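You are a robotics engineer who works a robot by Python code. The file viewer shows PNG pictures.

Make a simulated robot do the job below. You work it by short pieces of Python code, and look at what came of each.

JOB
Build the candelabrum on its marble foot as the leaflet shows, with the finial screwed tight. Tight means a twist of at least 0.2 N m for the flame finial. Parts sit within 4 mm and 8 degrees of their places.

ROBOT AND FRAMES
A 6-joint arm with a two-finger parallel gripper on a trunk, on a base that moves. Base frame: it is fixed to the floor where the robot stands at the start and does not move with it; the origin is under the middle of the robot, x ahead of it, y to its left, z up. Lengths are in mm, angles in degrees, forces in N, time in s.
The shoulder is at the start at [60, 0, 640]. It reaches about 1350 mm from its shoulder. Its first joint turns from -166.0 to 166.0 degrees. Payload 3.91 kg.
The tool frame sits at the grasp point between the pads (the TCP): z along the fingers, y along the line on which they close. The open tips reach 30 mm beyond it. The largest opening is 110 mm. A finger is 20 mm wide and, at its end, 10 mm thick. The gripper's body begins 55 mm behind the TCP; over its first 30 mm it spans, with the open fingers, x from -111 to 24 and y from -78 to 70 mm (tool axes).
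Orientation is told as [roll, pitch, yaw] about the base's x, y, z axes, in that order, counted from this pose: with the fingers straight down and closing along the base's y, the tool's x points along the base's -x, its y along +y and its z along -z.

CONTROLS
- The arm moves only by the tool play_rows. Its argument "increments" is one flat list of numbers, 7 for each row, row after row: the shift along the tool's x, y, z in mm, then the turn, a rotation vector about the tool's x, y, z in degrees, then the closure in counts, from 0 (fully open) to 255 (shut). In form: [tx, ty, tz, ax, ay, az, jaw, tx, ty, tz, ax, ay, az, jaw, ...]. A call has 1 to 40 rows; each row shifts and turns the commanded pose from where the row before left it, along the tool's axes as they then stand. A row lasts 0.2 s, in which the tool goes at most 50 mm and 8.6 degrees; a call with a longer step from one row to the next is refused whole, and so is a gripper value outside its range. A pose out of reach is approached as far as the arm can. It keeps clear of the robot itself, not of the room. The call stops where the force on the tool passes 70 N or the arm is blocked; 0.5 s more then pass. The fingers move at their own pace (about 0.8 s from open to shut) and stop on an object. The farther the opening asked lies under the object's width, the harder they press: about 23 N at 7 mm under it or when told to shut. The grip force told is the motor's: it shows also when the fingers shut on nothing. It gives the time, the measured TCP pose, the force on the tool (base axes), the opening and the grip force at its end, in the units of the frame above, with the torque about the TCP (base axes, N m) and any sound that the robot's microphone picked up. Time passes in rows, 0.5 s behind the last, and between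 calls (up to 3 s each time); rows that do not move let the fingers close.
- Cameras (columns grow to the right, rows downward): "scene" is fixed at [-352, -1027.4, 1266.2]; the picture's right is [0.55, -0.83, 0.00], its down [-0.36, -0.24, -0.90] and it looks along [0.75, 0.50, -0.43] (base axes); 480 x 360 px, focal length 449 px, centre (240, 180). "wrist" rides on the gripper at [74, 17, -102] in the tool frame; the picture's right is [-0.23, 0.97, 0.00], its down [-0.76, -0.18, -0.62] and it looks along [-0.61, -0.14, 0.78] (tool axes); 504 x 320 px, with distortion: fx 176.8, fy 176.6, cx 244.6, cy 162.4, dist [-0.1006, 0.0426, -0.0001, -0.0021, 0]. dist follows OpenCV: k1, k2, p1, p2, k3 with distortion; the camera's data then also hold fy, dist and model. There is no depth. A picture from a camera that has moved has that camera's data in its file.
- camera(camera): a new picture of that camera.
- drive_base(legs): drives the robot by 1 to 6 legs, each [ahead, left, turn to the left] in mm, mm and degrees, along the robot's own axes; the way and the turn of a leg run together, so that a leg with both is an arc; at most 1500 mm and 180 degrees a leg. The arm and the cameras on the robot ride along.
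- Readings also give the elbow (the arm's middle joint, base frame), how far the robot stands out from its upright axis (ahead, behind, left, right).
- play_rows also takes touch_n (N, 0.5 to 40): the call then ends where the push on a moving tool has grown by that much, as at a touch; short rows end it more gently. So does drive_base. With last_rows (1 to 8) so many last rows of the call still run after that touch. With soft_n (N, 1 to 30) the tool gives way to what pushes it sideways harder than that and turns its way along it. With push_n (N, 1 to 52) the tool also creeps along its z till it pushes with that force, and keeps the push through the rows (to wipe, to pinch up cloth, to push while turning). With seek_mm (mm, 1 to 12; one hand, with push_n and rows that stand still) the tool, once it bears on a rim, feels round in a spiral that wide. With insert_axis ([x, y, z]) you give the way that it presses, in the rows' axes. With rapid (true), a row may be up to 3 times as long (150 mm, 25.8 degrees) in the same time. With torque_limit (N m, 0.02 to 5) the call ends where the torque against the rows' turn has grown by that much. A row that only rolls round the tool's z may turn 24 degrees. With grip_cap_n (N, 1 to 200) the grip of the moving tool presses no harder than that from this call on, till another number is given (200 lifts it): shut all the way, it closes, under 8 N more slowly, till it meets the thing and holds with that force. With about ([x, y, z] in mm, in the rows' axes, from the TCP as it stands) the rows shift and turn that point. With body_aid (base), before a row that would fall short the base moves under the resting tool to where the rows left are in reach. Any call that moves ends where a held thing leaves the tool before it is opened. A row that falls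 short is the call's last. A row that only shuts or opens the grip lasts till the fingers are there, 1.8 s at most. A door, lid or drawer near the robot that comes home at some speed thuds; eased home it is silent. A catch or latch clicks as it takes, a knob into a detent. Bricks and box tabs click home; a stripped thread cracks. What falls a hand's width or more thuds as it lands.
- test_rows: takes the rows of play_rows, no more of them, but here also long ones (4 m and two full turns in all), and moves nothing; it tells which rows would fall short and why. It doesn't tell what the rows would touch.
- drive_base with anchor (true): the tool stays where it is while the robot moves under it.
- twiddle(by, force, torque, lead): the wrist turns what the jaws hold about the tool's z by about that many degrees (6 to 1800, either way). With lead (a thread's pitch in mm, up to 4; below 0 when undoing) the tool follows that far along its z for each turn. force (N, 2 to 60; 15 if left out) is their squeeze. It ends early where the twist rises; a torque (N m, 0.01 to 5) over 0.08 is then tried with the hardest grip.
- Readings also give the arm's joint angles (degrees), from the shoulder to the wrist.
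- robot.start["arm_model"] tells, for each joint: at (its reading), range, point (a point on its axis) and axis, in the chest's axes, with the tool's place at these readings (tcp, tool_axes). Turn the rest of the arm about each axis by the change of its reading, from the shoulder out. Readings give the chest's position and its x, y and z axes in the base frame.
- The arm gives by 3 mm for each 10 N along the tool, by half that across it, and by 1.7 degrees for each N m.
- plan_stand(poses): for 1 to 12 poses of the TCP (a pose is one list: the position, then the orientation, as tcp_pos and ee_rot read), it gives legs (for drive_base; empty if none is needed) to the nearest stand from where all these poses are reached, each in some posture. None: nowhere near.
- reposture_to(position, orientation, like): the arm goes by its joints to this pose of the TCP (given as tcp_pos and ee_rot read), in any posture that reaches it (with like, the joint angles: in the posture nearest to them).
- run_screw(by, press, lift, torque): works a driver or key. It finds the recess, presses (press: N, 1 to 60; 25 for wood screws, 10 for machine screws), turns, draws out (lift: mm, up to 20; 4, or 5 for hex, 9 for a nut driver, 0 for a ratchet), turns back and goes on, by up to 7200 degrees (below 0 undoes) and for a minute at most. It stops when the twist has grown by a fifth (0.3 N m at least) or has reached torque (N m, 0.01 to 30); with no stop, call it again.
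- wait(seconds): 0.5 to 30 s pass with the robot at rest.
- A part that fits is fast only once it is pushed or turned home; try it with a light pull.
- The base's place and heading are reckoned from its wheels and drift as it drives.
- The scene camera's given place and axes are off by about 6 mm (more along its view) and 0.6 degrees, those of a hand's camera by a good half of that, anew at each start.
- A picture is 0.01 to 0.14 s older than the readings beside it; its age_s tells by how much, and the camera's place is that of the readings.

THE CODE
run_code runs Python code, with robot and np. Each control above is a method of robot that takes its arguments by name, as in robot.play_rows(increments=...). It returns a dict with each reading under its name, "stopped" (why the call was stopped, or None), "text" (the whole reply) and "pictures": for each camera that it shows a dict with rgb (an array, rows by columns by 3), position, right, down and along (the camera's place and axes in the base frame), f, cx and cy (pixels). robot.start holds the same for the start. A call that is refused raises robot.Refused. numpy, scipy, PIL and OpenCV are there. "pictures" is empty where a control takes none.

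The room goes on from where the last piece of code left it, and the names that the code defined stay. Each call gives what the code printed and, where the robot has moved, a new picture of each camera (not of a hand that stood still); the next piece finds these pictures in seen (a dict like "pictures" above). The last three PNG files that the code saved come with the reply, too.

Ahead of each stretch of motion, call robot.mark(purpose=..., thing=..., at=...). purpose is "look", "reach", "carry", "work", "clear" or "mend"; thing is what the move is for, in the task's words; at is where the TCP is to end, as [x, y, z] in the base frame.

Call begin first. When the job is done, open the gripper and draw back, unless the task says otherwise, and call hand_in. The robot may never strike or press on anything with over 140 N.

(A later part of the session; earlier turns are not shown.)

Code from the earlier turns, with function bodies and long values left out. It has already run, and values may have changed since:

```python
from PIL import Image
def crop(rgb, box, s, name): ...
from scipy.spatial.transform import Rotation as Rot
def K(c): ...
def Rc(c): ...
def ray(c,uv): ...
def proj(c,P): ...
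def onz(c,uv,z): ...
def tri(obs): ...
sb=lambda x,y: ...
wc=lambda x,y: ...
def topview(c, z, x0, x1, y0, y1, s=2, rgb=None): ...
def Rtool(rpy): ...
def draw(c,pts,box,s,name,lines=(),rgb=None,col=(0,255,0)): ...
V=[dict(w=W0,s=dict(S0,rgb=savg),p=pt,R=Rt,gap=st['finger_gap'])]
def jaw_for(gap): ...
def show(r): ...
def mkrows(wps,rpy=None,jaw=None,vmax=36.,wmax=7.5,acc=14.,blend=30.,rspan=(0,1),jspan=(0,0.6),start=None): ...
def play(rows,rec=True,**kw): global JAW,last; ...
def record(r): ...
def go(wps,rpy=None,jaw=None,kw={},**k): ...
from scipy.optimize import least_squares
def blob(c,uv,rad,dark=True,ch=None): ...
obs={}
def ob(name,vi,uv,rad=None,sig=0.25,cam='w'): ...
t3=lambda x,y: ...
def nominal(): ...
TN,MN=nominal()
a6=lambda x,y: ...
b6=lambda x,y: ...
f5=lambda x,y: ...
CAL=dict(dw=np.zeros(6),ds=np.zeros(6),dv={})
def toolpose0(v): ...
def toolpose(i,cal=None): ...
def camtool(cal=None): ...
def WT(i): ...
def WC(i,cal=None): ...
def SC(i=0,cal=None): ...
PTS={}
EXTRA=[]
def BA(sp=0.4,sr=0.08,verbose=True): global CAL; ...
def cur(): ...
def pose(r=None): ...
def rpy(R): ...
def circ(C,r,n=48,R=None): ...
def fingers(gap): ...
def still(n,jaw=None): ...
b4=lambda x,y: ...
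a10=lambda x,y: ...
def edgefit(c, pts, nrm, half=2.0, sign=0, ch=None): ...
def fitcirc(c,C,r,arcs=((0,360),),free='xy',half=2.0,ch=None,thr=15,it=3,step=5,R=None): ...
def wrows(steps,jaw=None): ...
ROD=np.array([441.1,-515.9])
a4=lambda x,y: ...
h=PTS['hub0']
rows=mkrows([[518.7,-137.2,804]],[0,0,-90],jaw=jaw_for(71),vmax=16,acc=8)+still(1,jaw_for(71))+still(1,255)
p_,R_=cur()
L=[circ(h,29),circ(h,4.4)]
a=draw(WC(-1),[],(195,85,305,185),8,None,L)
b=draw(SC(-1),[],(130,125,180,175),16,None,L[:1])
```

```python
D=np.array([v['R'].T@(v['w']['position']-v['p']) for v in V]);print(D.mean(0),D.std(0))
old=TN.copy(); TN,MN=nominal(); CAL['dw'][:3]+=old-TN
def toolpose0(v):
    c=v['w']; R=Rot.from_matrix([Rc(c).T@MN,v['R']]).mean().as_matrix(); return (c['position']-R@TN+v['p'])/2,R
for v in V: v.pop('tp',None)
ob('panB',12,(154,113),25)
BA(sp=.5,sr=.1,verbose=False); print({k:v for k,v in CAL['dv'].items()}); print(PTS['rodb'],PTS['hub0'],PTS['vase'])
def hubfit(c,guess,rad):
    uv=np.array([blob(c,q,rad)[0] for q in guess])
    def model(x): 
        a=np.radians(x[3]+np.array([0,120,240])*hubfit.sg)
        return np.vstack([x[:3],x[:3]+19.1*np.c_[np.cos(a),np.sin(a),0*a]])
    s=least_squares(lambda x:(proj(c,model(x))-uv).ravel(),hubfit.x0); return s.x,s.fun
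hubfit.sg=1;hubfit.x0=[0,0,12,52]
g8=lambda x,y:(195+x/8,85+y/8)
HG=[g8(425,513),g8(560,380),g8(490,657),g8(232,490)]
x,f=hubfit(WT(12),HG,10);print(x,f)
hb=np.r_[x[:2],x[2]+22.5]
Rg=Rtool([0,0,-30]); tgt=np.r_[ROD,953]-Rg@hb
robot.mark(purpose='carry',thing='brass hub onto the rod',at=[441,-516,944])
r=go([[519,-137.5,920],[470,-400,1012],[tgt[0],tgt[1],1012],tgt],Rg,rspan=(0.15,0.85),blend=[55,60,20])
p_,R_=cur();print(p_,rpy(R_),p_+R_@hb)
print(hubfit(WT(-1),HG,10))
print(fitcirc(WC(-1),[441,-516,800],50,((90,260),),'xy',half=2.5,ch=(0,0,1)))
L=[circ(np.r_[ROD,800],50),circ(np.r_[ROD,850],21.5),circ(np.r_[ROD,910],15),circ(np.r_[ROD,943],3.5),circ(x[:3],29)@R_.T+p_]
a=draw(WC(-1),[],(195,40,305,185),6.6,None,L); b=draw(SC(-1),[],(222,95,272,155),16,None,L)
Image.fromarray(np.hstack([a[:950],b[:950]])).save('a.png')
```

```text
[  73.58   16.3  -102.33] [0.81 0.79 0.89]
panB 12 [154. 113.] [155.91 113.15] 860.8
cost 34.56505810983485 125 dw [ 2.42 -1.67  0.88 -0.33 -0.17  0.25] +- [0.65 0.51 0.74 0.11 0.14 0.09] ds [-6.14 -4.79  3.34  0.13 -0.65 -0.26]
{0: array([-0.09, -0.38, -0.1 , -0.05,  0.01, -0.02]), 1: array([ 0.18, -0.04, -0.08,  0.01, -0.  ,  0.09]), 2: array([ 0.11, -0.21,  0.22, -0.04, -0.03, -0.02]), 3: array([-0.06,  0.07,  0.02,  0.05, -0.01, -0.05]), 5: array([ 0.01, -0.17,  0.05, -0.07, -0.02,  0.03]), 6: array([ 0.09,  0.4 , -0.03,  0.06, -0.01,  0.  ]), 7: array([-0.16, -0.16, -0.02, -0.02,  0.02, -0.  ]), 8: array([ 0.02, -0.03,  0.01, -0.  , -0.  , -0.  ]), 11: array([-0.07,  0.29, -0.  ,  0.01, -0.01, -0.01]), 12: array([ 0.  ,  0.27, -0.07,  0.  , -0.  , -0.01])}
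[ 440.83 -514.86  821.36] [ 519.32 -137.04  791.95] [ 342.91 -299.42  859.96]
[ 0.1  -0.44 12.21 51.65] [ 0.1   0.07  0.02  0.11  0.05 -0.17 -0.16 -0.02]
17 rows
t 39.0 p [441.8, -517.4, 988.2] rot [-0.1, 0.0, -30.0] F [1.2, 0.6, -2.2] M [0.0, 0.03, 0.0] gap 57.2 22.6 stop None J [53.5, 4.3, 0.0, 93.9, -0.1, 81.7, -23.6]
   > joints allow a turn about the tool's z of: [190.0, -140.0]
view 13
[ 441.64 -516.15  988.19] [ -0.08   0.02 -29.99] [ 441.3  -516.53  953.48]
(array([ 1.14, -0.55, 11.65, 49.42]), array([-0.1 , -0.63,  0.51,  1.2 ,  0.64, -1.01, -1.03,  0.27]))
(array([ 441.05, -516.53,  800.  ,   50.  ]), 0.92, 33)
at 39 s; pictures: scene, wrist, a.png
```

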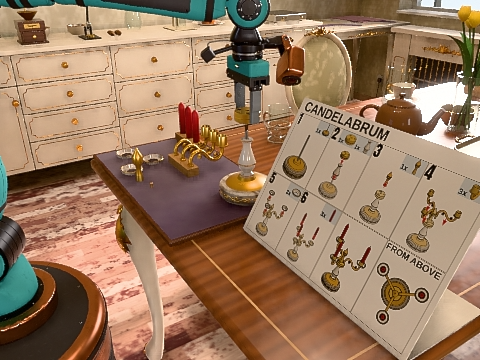

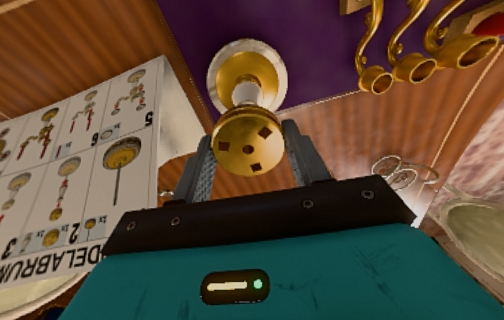

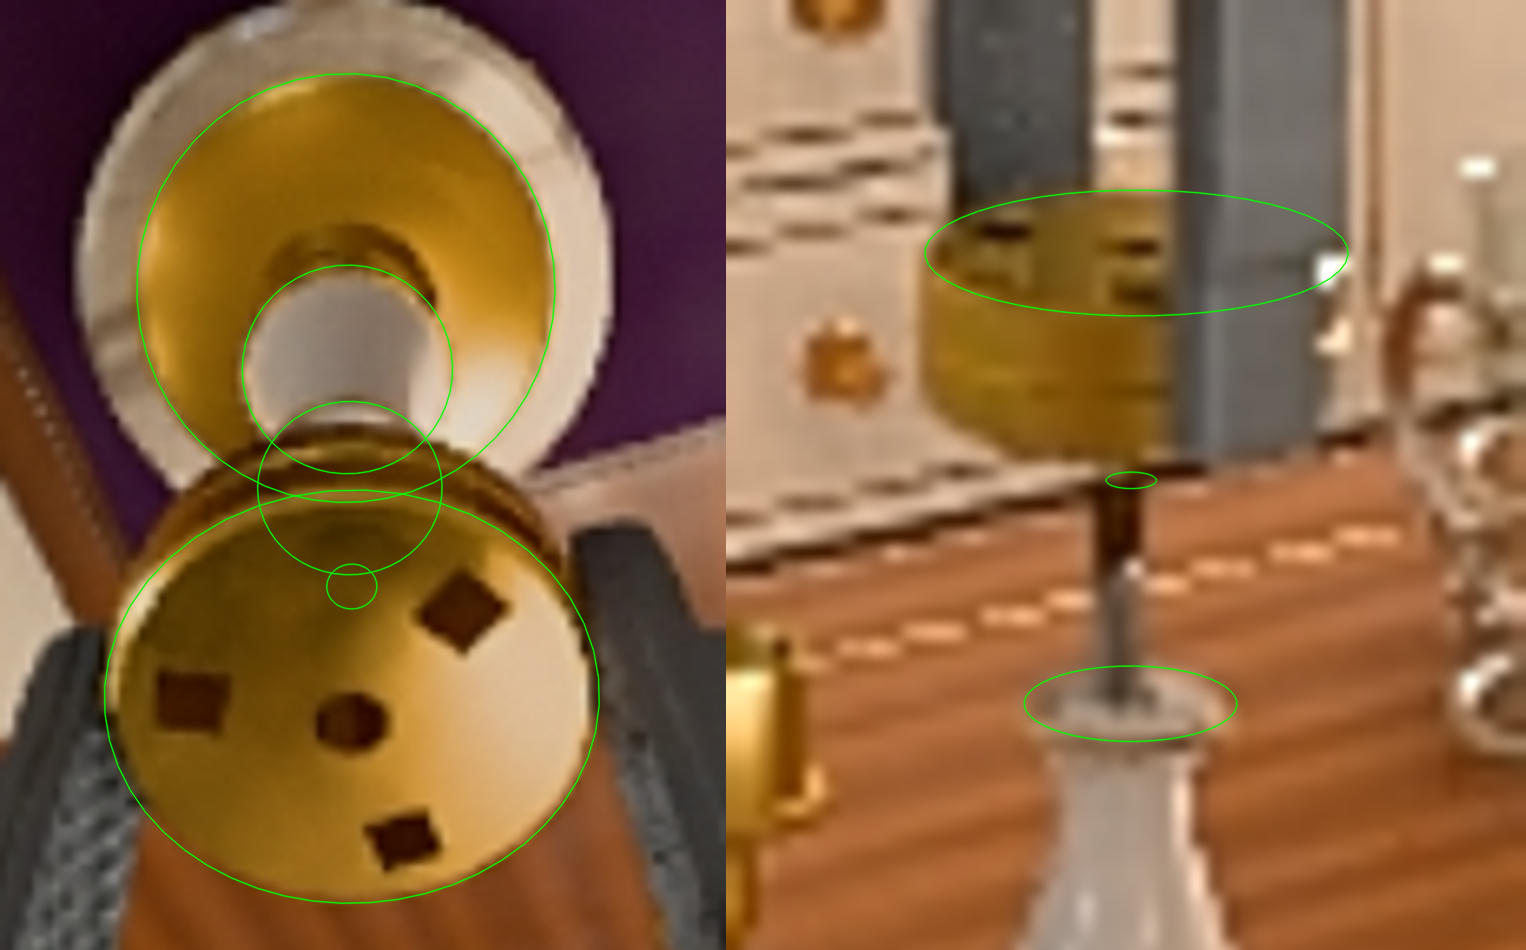

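```python
for i in (5,6,7,8,9,10,13):
    p_,R_=toolpose(i); yw=rpy(R_)[2]
    g=fitcirc(WC(i),[441,-516,800],50,((yw+85,yw+255),),'xy',half=2.5,ch=(0,0,1))
    m=fitcirc(WC(i),[441,-516,790],65,((yw+65,yw+110),(yw+230,yw+275)),'xyr',half=3,ch=(-1,-1,-1))
    print(i,g,m,'tool axis',(p_+R_@np.array([-.3,0.,8.7]))[:2])
print('vase hole',fitcirc(WT(7),[-1,0,8.7],4.3,free='xyr'))
p_,R_=toolpose(10)
print('rod tip v10',[onz(WC(10),(195+441/8,75+862/8),z) for z in (941,943,945)])
print('rod at lip v10',onz(WC(10),(195+434/8,75+618/8),(p_+R_@[0,0,8.7])[2]))
for i in (12,13): print(fitcirc(WT(i),[0,-.4,12.2],4.3,free='xyr'))
```

```text
5 (array([ 442.05, -515.57,  800.  ,   50.  ]), 0.78, 30) (array([ 443.5 , -516.89,  790.  ,   65.77]), 0.53, 18) tool axis [ 418.83 -467.29]
6 (array([ 442.04, -515.79,  800.  ,   50.  ]), 0.86, 33) (array([ 442.38, -516.06,  790.  ,   65.54]), 0.43, 18) tool axis [ 439.59 -512.85]
7 (array([ 441.93, -515.38,  800.  ,   50.  ]), 0.82, 32) (array([ 442.69, -515.63,  790.  ,   65.75]), 0.39, 18) tool axis [ 440.63 -513.77]
8 (array([ 441.84, -515.49,  800.  ,   50.  ]), 0.88, 31) (array([ 443.81, -516.07,  790.  ,   65.92]), 0.22, 18) tool axis [ 440.89 -514.08]
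9 (array([ 441.16, -516.03,  800.  ,   50.  ]), 0.76, 27) (array([ 443.73, -517.47,  790.  ,   66.39]), 0.58, 18) tool axis [ 440.49 -515.5 ]
10 (array([ 441.12, -515.59,  800.  ,   50.  ]), 0.34, 25) (array([ 443.63, -516.73,  790.  ,   66.58]), 0.21, 18) tool axis [ 441.03 -515.2 ]
13 (array([ 441.22, -516.31,  800.  ,   50.  ]), 0.85, 33) (array([ 442.27, -517.11,  790.  ,   65.95]), 0.22, 18) tool axis [ 441.9  -516.31]
vase hole (array([-0.73, -0.45,  8.7 ,  4.44]), 0.17, 72)
rod tip v10 [array([ 442.21, -515.45,  941.  ]), array([ 440.47, -514.42,  943.  ]), array([ 438.73, -513.39,  945.  ])]
rod at lip v10 [ 441.06 -514.96  909.74]
(array([-0.01, -0.46, 12.2 ,  4.26]), 0.12, 72)
(array([-0.12, -0.43, 12.2 ,  4.38]), 0.1, 72)
at 39 s; pictures: none, as the robot has not moved
```

```python
ROD=np.array([440.9,-514.9])
r=play(wrows([[-.7,.9,-3]]+[[0,0,-2]]*7+[[0,0,-3]]*7+[[0,0,-1.2]]*8),touch_n=7)
p_,R_=cur();print(p_,rpy(R_),p_+R_@hb)
a=draw(WC(-1),[],(195,75,305,195),8,None,[circ(np.r_[ROD,z],3.5) for z in (943,)]); b=draw(SC(-1),[],(215,100,275,196),10,None)
Image.fromarray(np.hstack([a,b])).save('a.png')
```

```text
t 44.2 p [441.7, -514.3, 944.1] rot [-0.1, 0.0, -30.0] F [0.1, -0.5, -0.7] M [-0.02, 0.05, 0.0] gap 57.2 22.4 stop stopped in row 23: the force on the tool changed by as much as was asked; the commanded pose now lies on the row's line, as far along as the tool got J [53.5, 4.6, 0.0, 98.2, -0.1, 77.2, -23.6]
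   > joints allow a turn about the tool's z of: [190.0, -140.0]
   > stopped in row 23: the force on the tool changed by as much as was asked; the commanded pose now lies on the row's line, as far along as the tool got
view 14
[ 441.56 -514.58  943.71] [ -0.09   0.06 -29.97] [ 441.2  -514.95  909.  ]
at 44 s; pictures: scene, wrist, a.png
```

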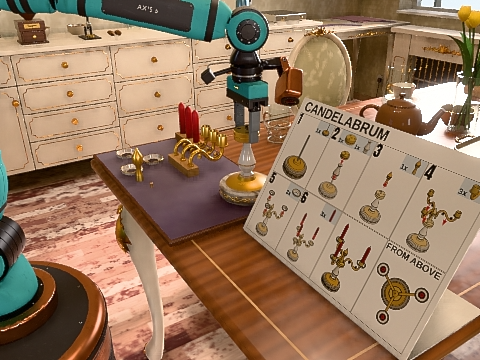

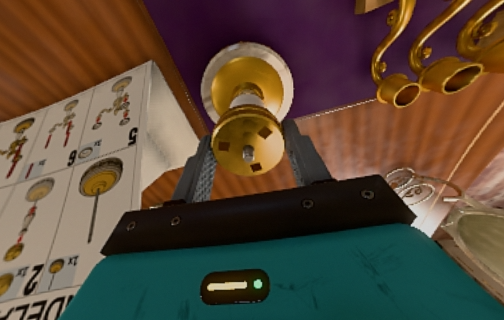

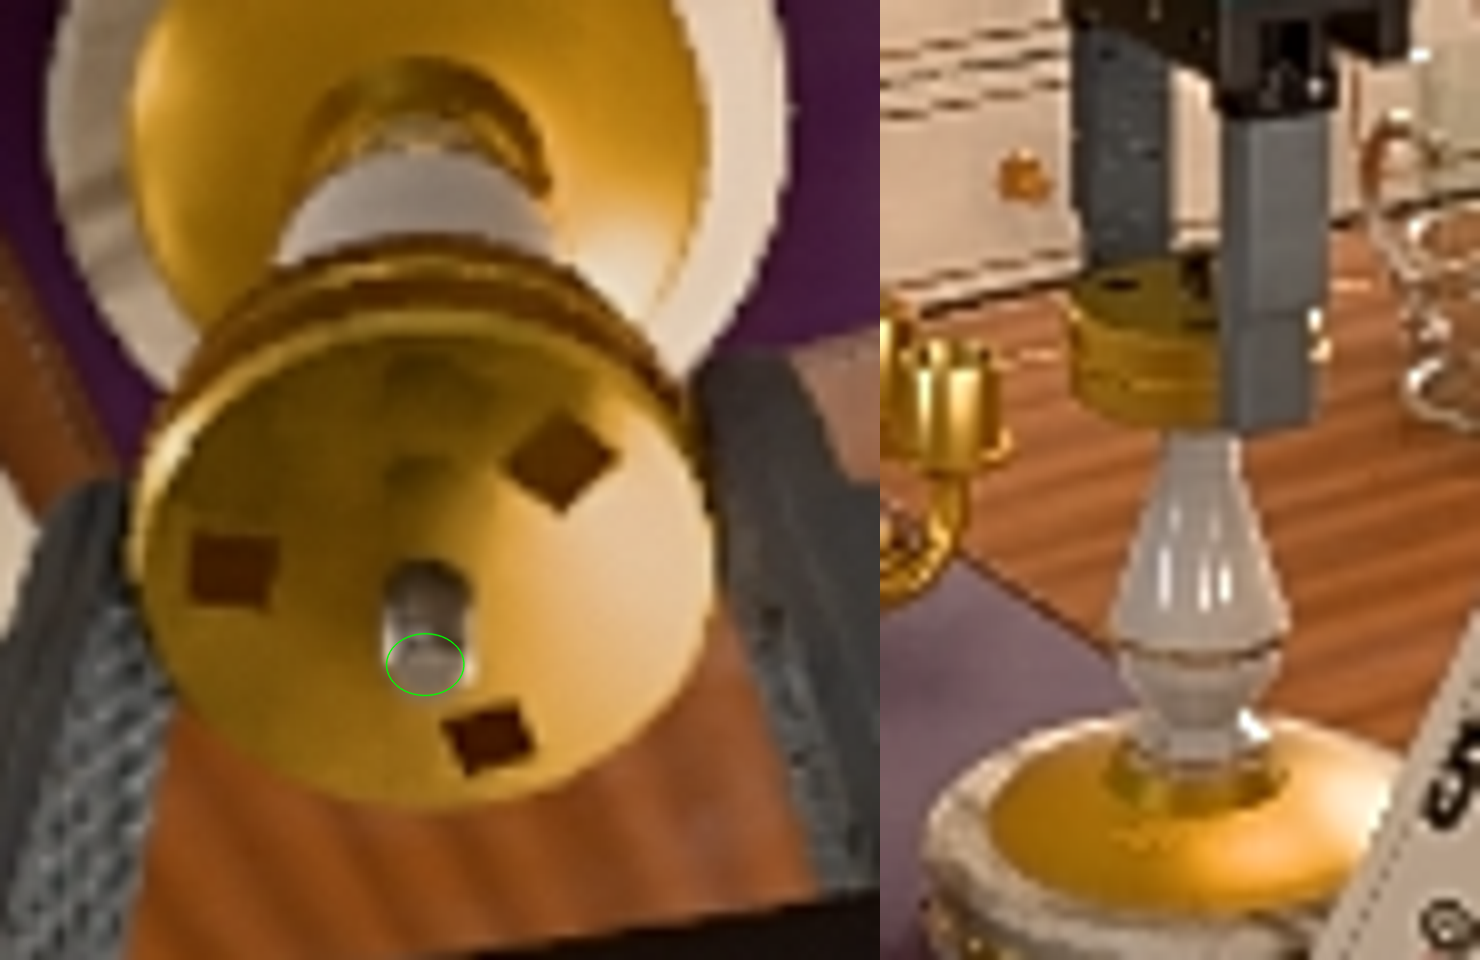

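```python
ft=tri([(WC(3),t3(830,201)),(SC(11),(100+294/8,70+622/8))]);print(ft)
for i in (2,3,4):
    print(i,fitcirc(WC(i),ft[0]-[0,0,25],14,free='xyr',ch=(-1,-1,0),half=3))
fx,fy,fz=ft[0]
L=[circ([fx,fy,fz-25],14),circ([fx,fy,770],9),circ([fx,fy,fz],1)]
a=draw(WC(4),[],(250,40,310,100),12,None,L); b=draw(SC(11),[],(122,144,156,186),22,None,L); c_=draw(WC(2),[],(205,70,245,115),16,None,L)
Image.fromarray(np.hstack([a,c_])).save('a.png');Image.fromarray(np.hstack([b,draw(SC(11),[],(122,144,156,186),22,None)])).save('b.png')
```

```text
(array([ 356.65, -245.72,  857.82]), array([0., 0.]))
2 (array([ 356.37, -244.99,  832.82,   14.58]), 0.59, 72)
3 (array([ 356.61, -245.64,  832.82,   14.16]), 0.52, 70)
4 (array([ 356.96, -245.6 ,  832.82,   14.23]), 0.53, 72)
at 44 s; pictures: a.png, b.png
```

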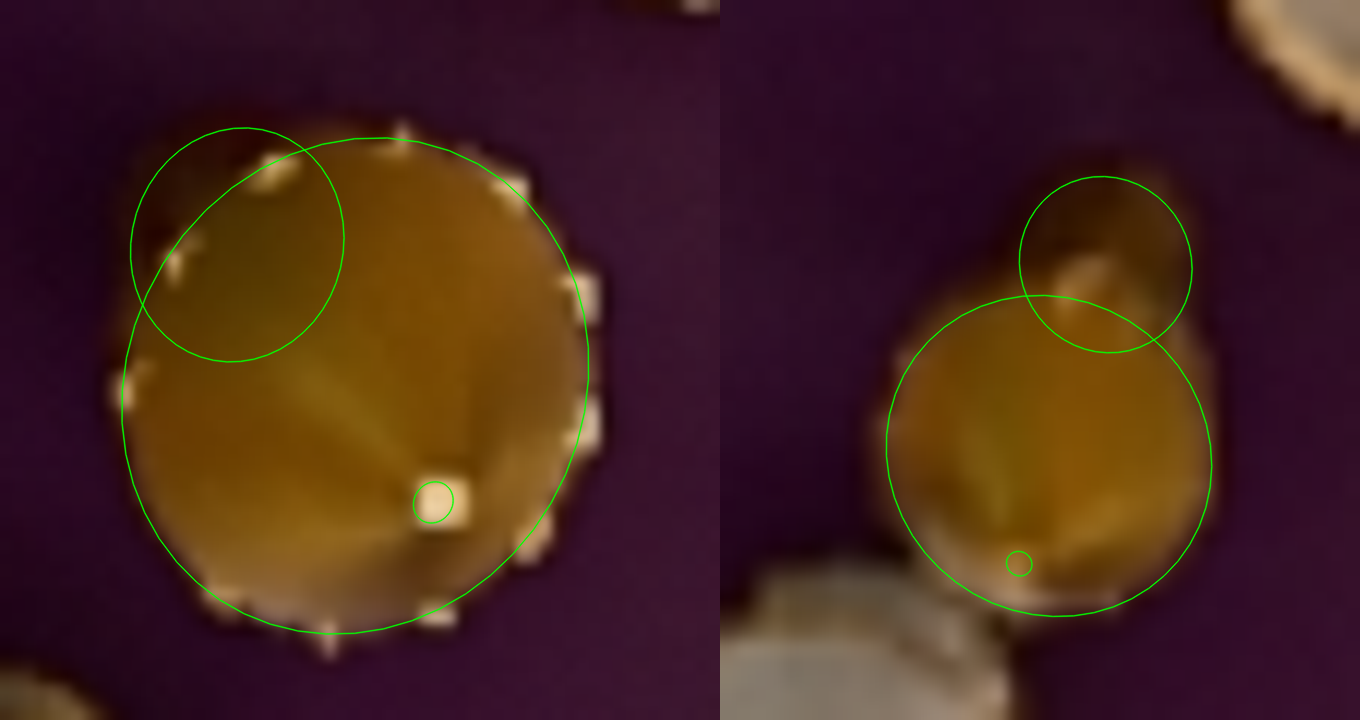

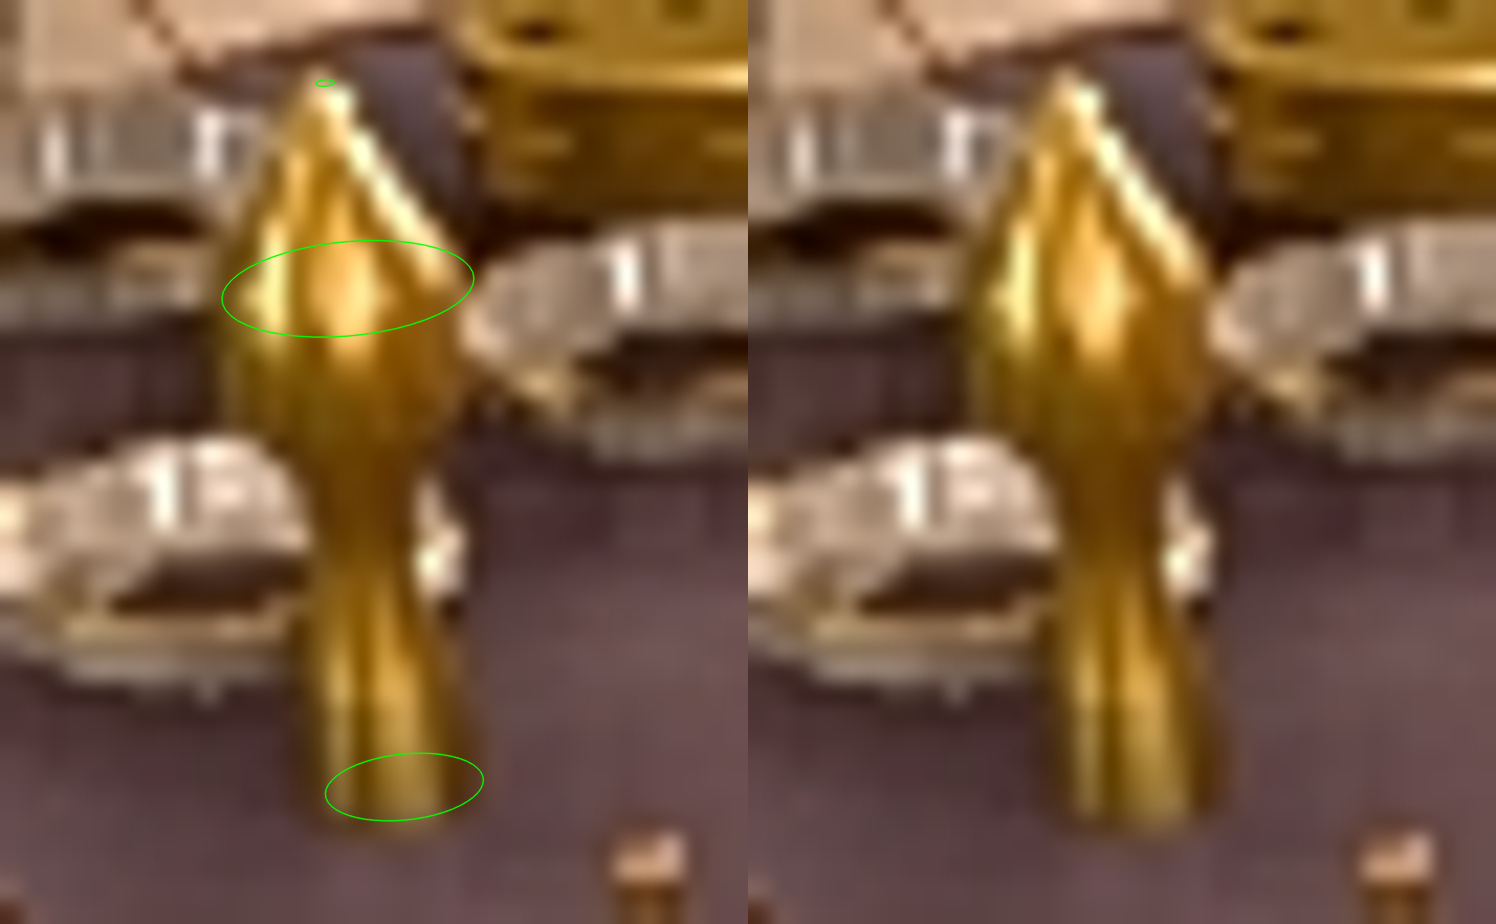

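```python
robot.mark(purpose='clear',thing='brass hub',at=[441,-515,990])
st_=cur()
play(still(1,jaw_for(72)),rec=False)
robot.mark(purpose='reach',thing='flame finial',at=[356.7,-245.6,838])
r=go([[441.5,-514.6,1005],[356.7,-245.6,930],[356.7,-245.6,865]],[0,0,25],jaw=jaw_for(48),jspan=(.4,1),rspan=(0.2,0.9),blend=[30,35],start=st_)
p_,R_=cur();print(p_,rpy(R_))
print(fitcirc(WC(-1),[fx,fy,831],14.2,free='xyr',ch=(-1,-1,0),half=3))
L=[circ([fx,fy,831],14.2),circ([fx,fy,769],10),circ([fx,fy,fz],1)]
a=draw(WC(-1),[],(200,80,300,180),9,None,L); b=draw(SC(-1),[],(115,136,165,186),18,None,L)
Image.fromarray(np.hstack([a,b])).save('a.png')
crop(V[-1]['w']['rgb'],(40,0,484,220),4,'b.png')
```

```text
t 45.6 p [441.5, -515.0, 943.2] rot [-0.1, 0.1, -30.0] F [0.5, -0.6, -0.1] M [0.0, 0.02, 0.01] gap 72.3 0.0 stop None J [53.5, 4.5, 0.0, 98.3, -0.1, 77.2, -23.5]
   > mean force: [-0.31, -0.06, 0.0]
   > joints allow a turn about the tool's z of: [190.0, -140.0]
14 rows
t 49.4 p [354.9, -244.4, 865.1] rot [-0.5, 0.1, 24.9] F [-1.3, 0.4, -1.0] M [0.0, 0.03, 0.01] gap 48.3 0.1 stop None J [39.7, -18.9, 0.0, 129.0, -0.1, 69.5, -64.5]
   > joints allow a turn about the tool's z of: [230.0, -100.0]
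view 15
[ 354.61 -243.96  864.66] [-0.41  0.06 24.9 ]
(array([ 358.63, -242.76,  831.  ,   15.21]), 0.93, 67)
at 49 s; pictures: scene, wrist, a.png, b.png
```

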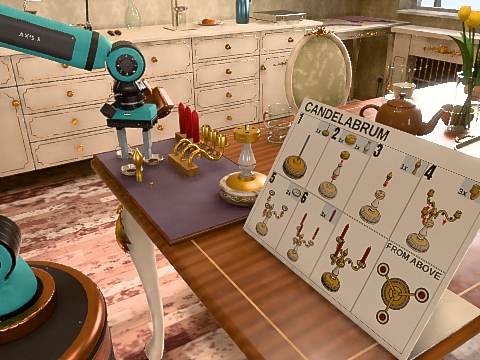

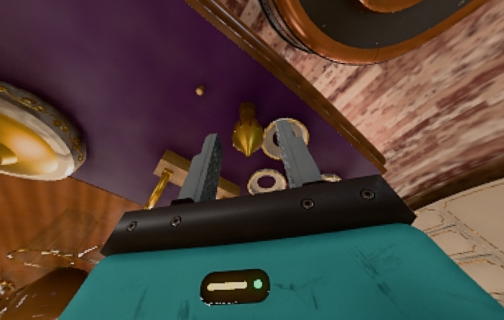

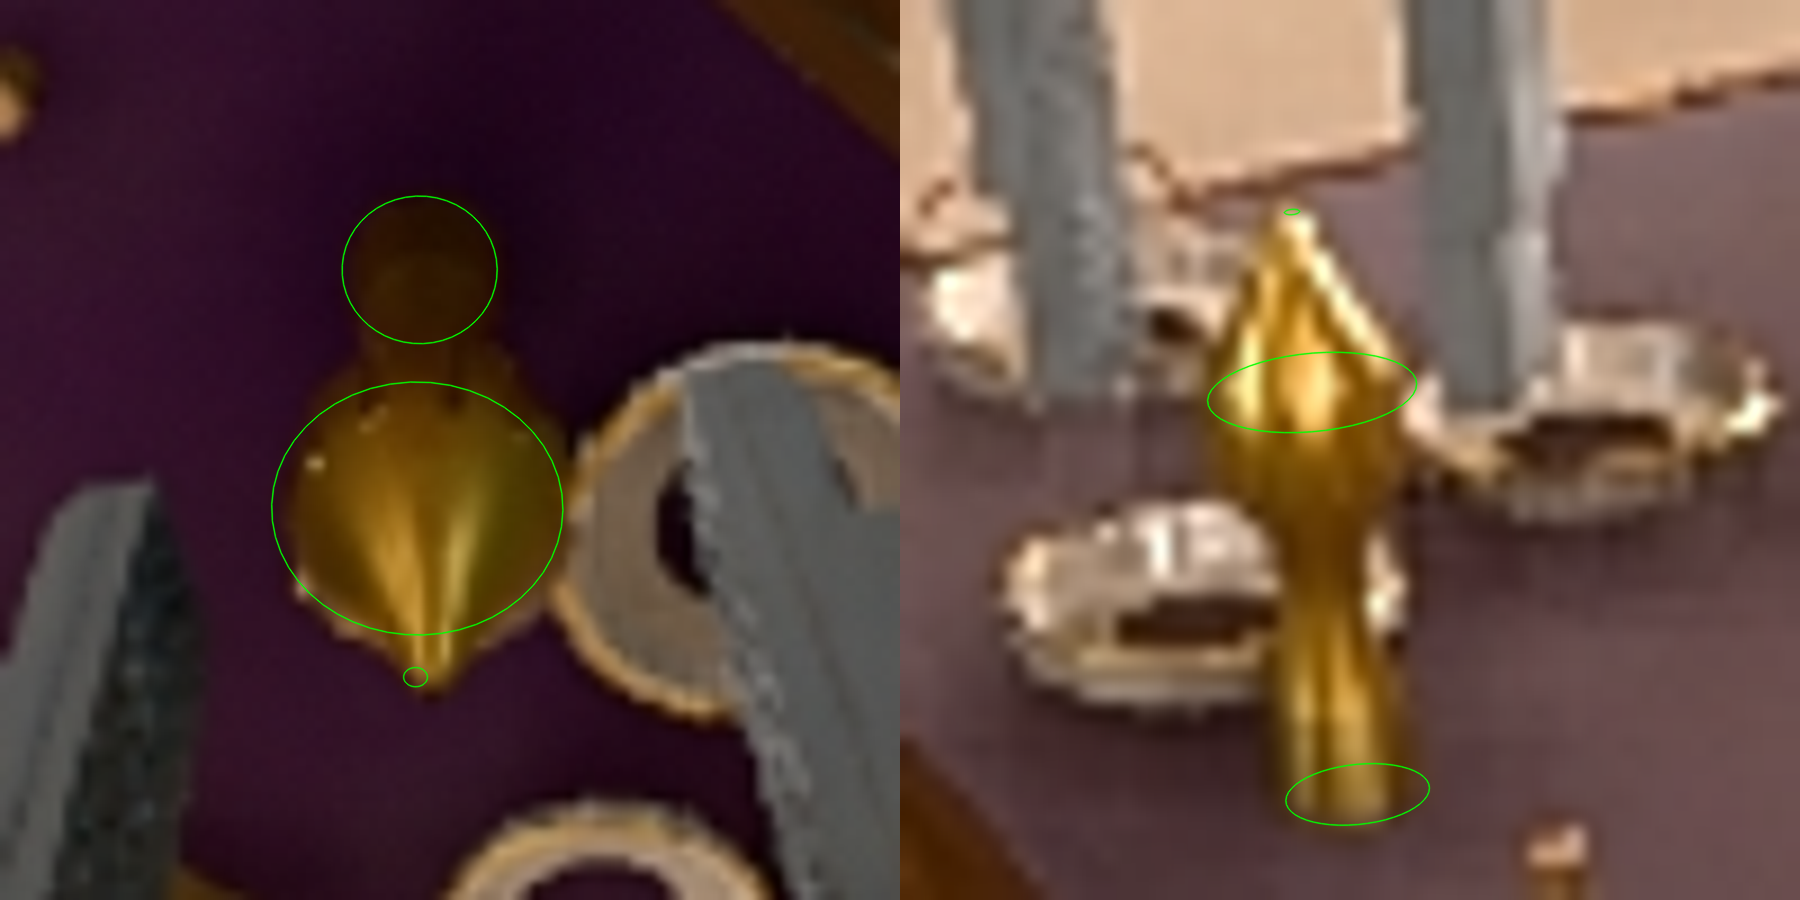

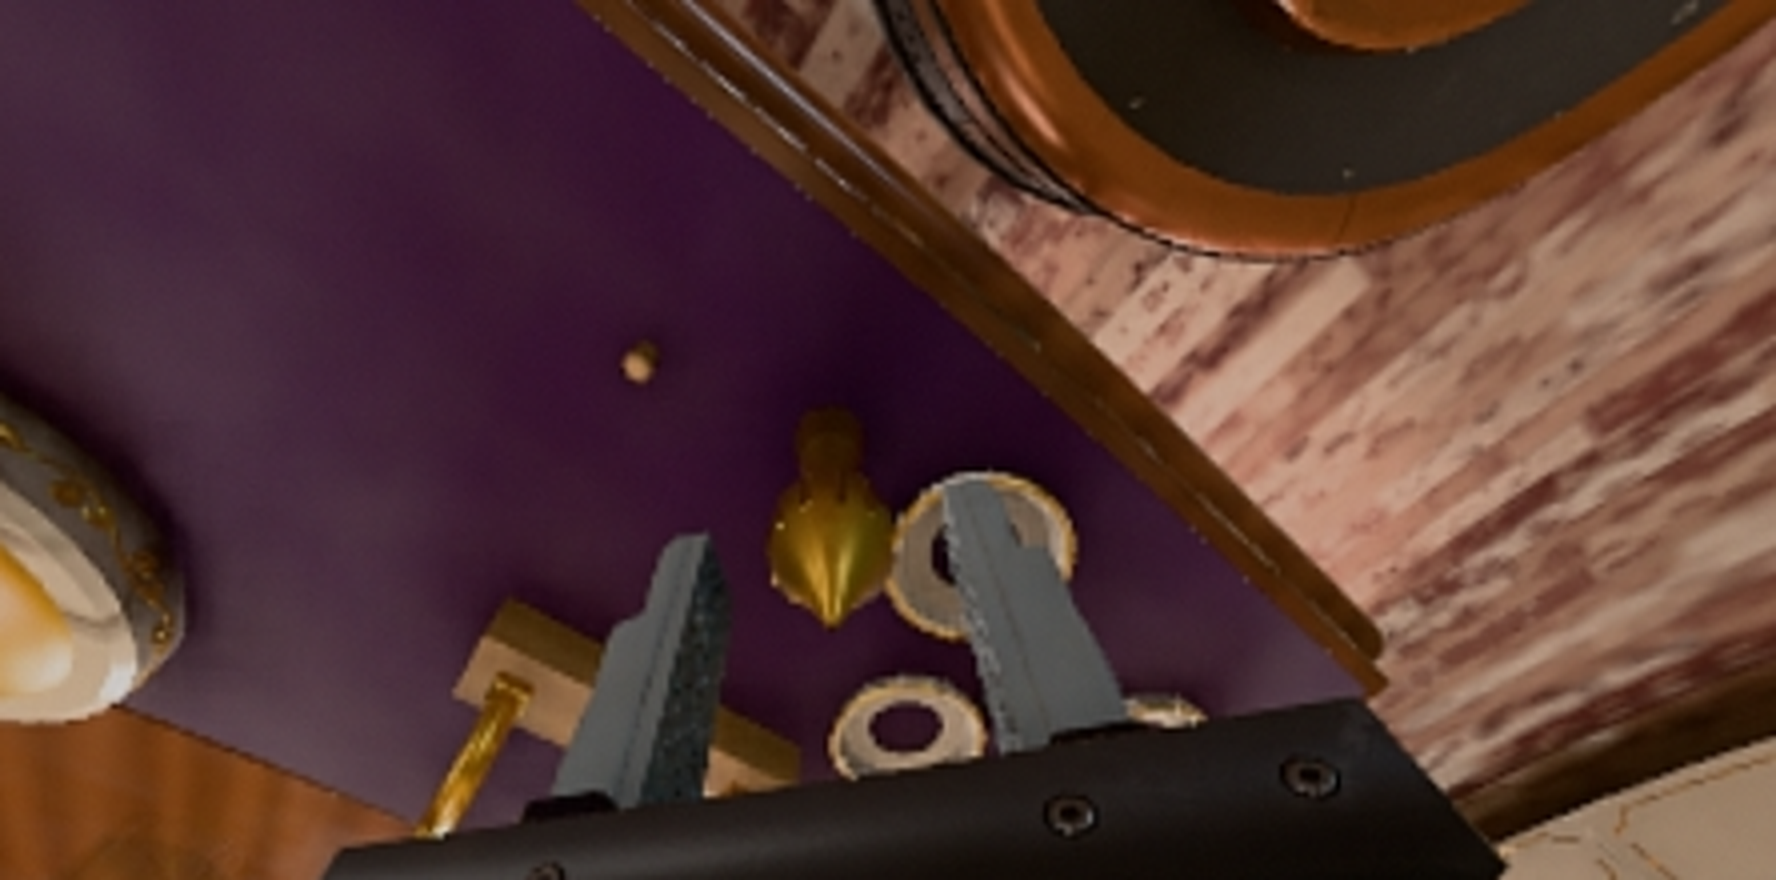

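```python
c4=lambda x,y:(40+x/4,y/4)
ob('panC',15,c4(905,729),13);ob('rk2',15,c4(485,634),sig=.6)
ob('ftip',15,(200+435/9,80+686/9),sig=.5);ob('ftip',4,(250+441/12,40+503/12),sig=.4);ob('ftip',3,t3(830,201),sig=.4);ob('ftip',11,(122+325/22,144+85/22),sig=.5,cam='s')
ob('vase',4,(248.44,152.55),sig=.5)
q=proj(WC(4),PTS['panC']);print(q)
BA(sp=.5,sr=.1,verbose=False); print({k:v for k,v in CAL['dv'].items()}); print(PTS['rodb'],PTS['ftip'],PTS['vase'])
fx,fy,fz=PTS['ftip']
L=[circ([fx,fy,831],14.2),circ([fx,fy,769],10),circ([fx,fy,fz],1)]
br=lambda im,g=0.6:(255*(im/255.)**g).astype(np.uint8)
a=draw(WC(-1),[],(215,90,280,165),12,None,L,rgb=br(V[-1]['w']['rgb']));b=draw(WC(4),[],(250,35,310,110),12,None,L,rgb=br(V[4]['w']['rgb']))
Image.fromarray(np.hstack([a,b])).save('a.png')
print(cur()[0],rpy(cur()[1]))
```

```text
panC 15 [266.25 182.25] [266.38 182.02] 177.4
[399.08  14.84]
cost 37.509513014675285 136 dw [ 2.96 -1.83  0.64 -0.29 -0.09  0.25] +- [0.58 0.44 0.73 0.09 0.13 0.09] ds [-6.61 -4.62  5.72  0.14 -0.75 -0.23]
{0: array([-0.09, -0.31, -0.02, -0.06,  0.02, -0.02]), 1: array([ 0.14,  0.05, -0.08,  0.02,  0.  ,  0.09]), 2: array([ 0.05, -0.16,  0.14, -0.04, -0.03, -0.04]), 3: array([-0.04,  0.22, -0.01,  0.05,  0.  , -0.08]), 4: array([-0.02,  0.09, -0.03, -0.01,  0.  ,  0.02]), 5: array([-0.01, -0.13, -0.03, -0.08, -0.02,  0.03]), 6: array([ 0.07,  0.4 , -0.03,  0.06, -0.01,  0.  ]), 7: array([-0.17, -0.16, -0.02, -0.02,  0.02, -0.  ]), 8: array([ 0.06, -0.02,  0.02, -0.  , -0.01,  0.  ]), 11: array([-0.07,  0.21,  0.04,  0.01, -0.01, -0.01]), 12: array([ 0.03,  0.17, -0.06,  0.  , -0.  , -0.01]), 15: array([ 0.06, -0.32,  0.06,  0.02,  0.  ,  0.02])}
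[ 440.69 -514.75  821.8 ] [ 356.42 -245.01  859.14] [ 342.69 -298.98  860.31]
[ 354.67 -244.28  864.72] [-0.38  0.05 24.92]
at 49 s; pictures: a.png
```

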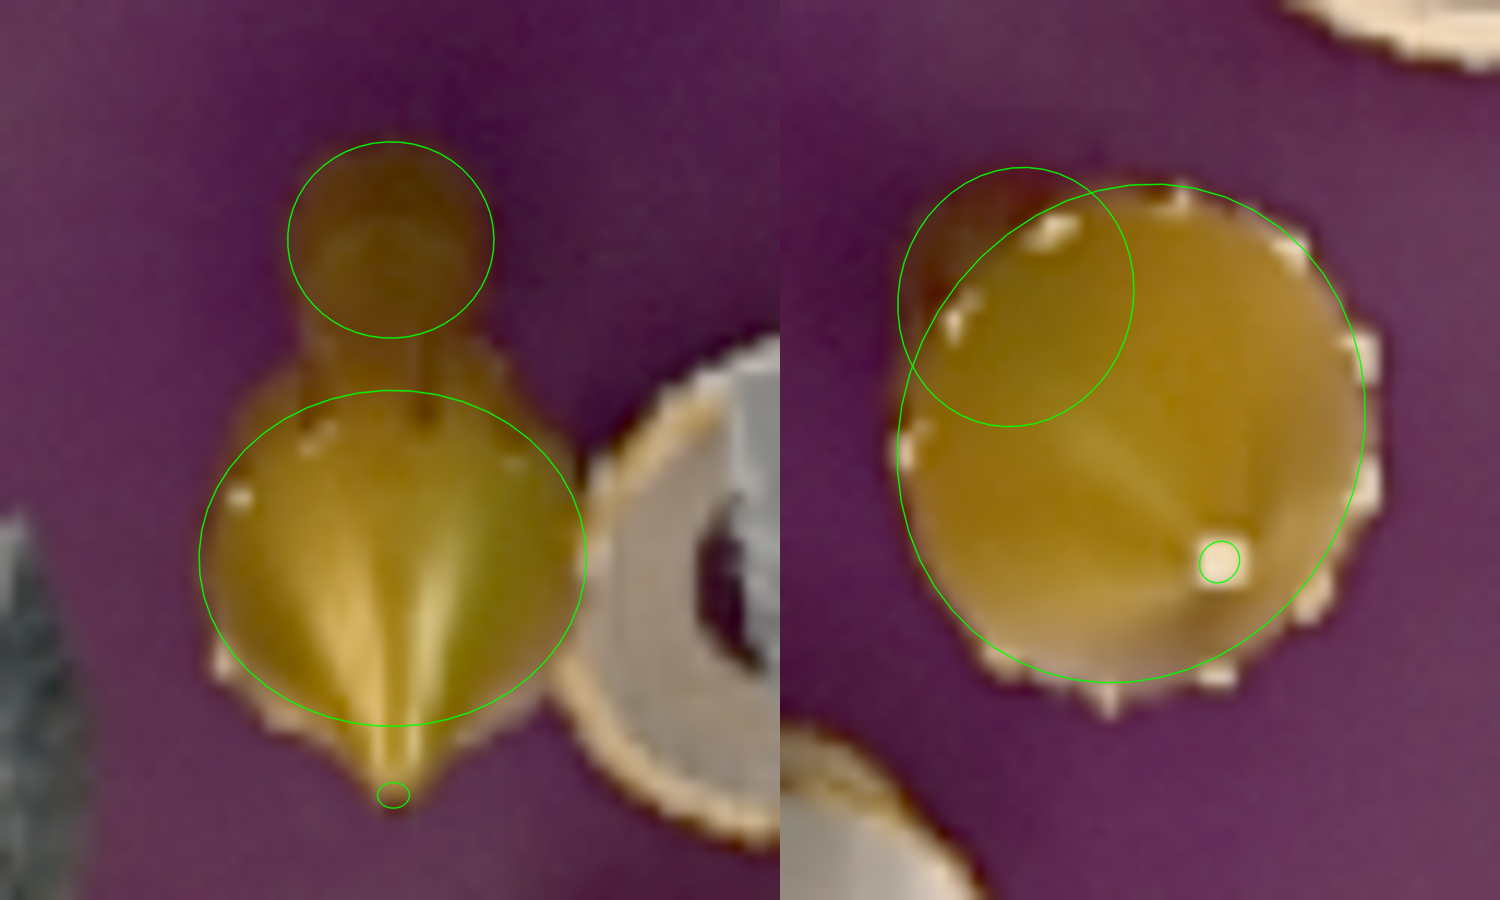

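```python
rows=mkrows([[356.4,-245.0,835]],[0,0,25],vmax=12,acc=6)+still(1)+still(1,255)
r=play(rows,grip_cap_n=25)
p_,R_=cur();print(p_,rpy(R_),R_.T@(PTS['ftip']-p_))
L=[circ([0,0,5],14.2),circ([0,0,66],10),circ([0,0,-24],1)]
a=draw(WT(-1),[],(205,95,295,195),9,None,L,rgb=br(V[-1]['w']['rgb'])); b=draw(SC(-1),[],(115,136,165,186),18,None)
Image.fromarray(np.hstack([a,b])).save('a.png')
```

```text
t 51.5 p [357.5, -245.4, 835.8] rot [0.3, 0.1, 25.1] F [-0.6, -0.9, 0.1] M [0.0, 0.04, -0.02] gap 26.2 22.9 stop None J [39.7, -17.5, 0.0, 131.2, 0.1, 66.4, -64.8]
   > mean force: [0.01, 0.35, -0.08]
   > joints allow a turn about the tool's z of: [230.0, -100.0]
view 16
[ 357.14 -245.75  835.76] [ 0.27  0.06 24.99] [  0.36   1.08 -23.37]
at 52 s; pictures: scene, wrist, a.png
```

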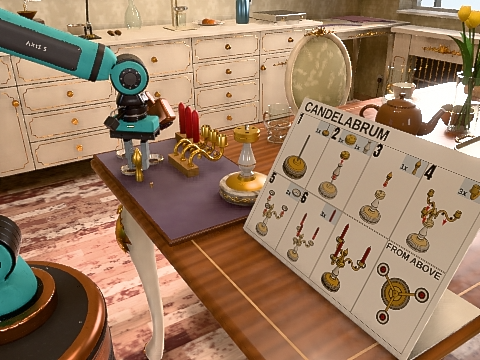

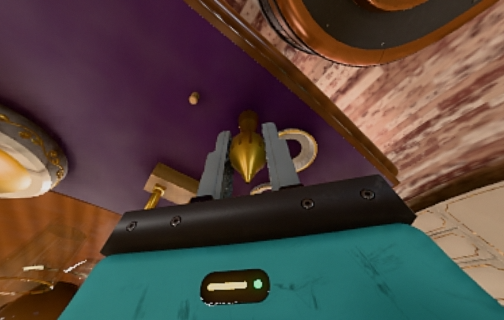

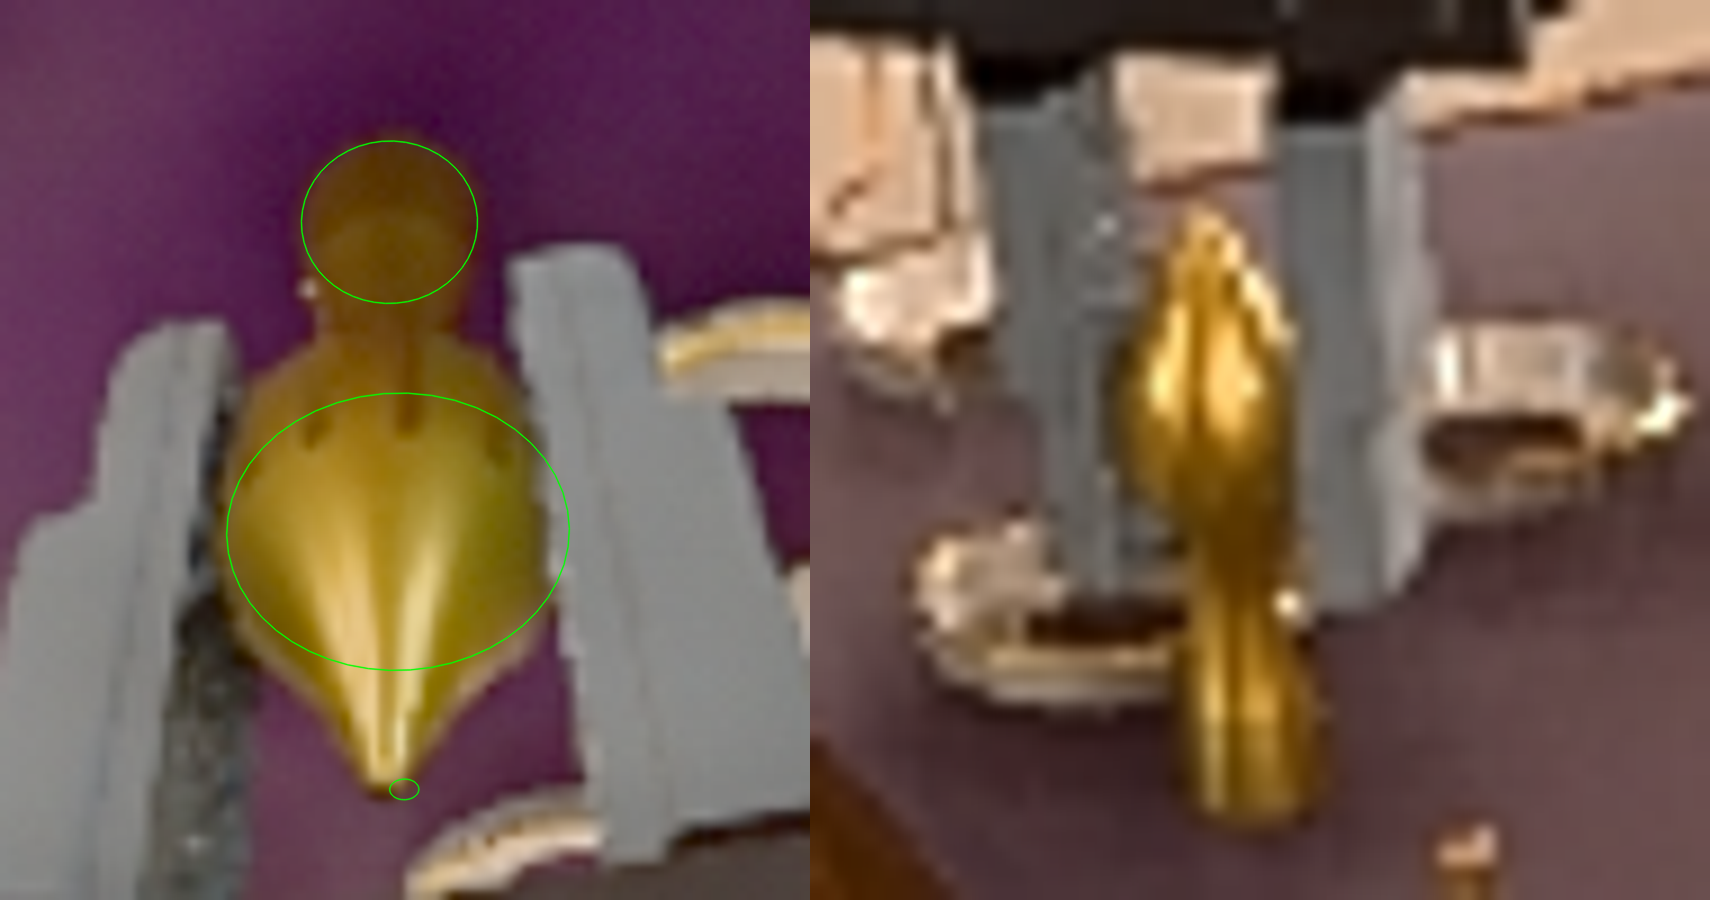

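```python
uvh=proj(WT(12),fitcirc(WT(12),[0,-.4,12.2],4.3,free='xyr')[0][:3]); uvv=proj(WT(7),fitcirc(WT(7),[-.5,-.4,8.7],4.3,free='xyr')[0][:3])
EXTRA[:]=[lambda cal,P:[onz(camtool(cal),uvh,12.2)[1]/.25,onz(camtool(cal),uvv,8.7)[1]/.25],lambda cal,P:[(P['rodb'][2]-820)/1.]]
BA(sp=.5,sr=.1,verbose=False);print(PTS['rodb'])
fb=np.array([0.5,0.4,66.5])
Rg=Rtool([0,0,100]); tgt=np.r_[ROD,955]-Rg@fb
robot.mark(purpose='carry',thing='flame finial onto the rod',at=[441,-515,1010])
p_=cur()[0]
r=go([[p_[0],p_[1],915],[415,-430,1040],[tgt[0],tgt[1],1042],tgt],Rg,rspan=(0.1,0.92),blend=[45,60,18])
p_,R_=cur();print(p_,rpy(R_),p_+R_@fb)
SOCK=lambda az:np.r_[ROD+19.1*np.array([np.cos(np.radians(az)),np.sin(np.radians(az))]),931.5]
L=[circ(np.r_[ROD,800],50),circ(np.r_[ROD,931.5],29),circ(np.r_[ROD,944],3.5)]+[circ(SOCK(a_),1) for a_ in (98.5,-21.5,218.5)]+[q@R_.T+p_ for q in (circ([0,0,5],14.2),circ([0,0,66.5],10),circ([0,0,-23.5],1))]
a=draw(WC(-1),[],(200,75,295,195),8,None,L,rgb=br(V[-1]['w']['rgb'],.8)); b=draw(SC(-1),[],(222,80,272,140),16,None,L)
Image.fromarray(np.hstack([a,b])).save('a.png')
Image.fromarray(np.hstack([draw(WC(-1),[],(215,85,280,145),16,None,rgb=br(V[-1]['w']['rgb'],.8)),draw(SC(-1),[],(222,80,272,140),16,None)])).save('b.png')
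```

```text
cost 39.26674793726055 139 dw [ 2.89 -1.39  1.24 -0.32 -0.07  0.24] +- [0.57 0.3  0.63 0.09 0.13 0.09] ds [-7.   -5.47  4.58  0.08 -0.75 -0.23]
[ 441.09 -514.73  820.55]
15 rows
t 55.1 p [442.7, -513.4, 1021.4] rot [-0.2, -0.1, 100.3] F [0.0, -0.5, -0.7] M [0.01, 0.04, 0.03] gap 25.8 23.0 stop None J [53.5, 4.1, 0.0, 90.7, 0.2, 85.1, -153.9]
   > joints allow a turn about the tool's z of: [320.0, -10.0]
view 17
[ 442.25 -514.47 1021.43] [ -0.2   -0.1  100.31] [ 442.15 -514.88  954.93]
at 55 s; pictures: scene, wrist, a.png, b.png
```

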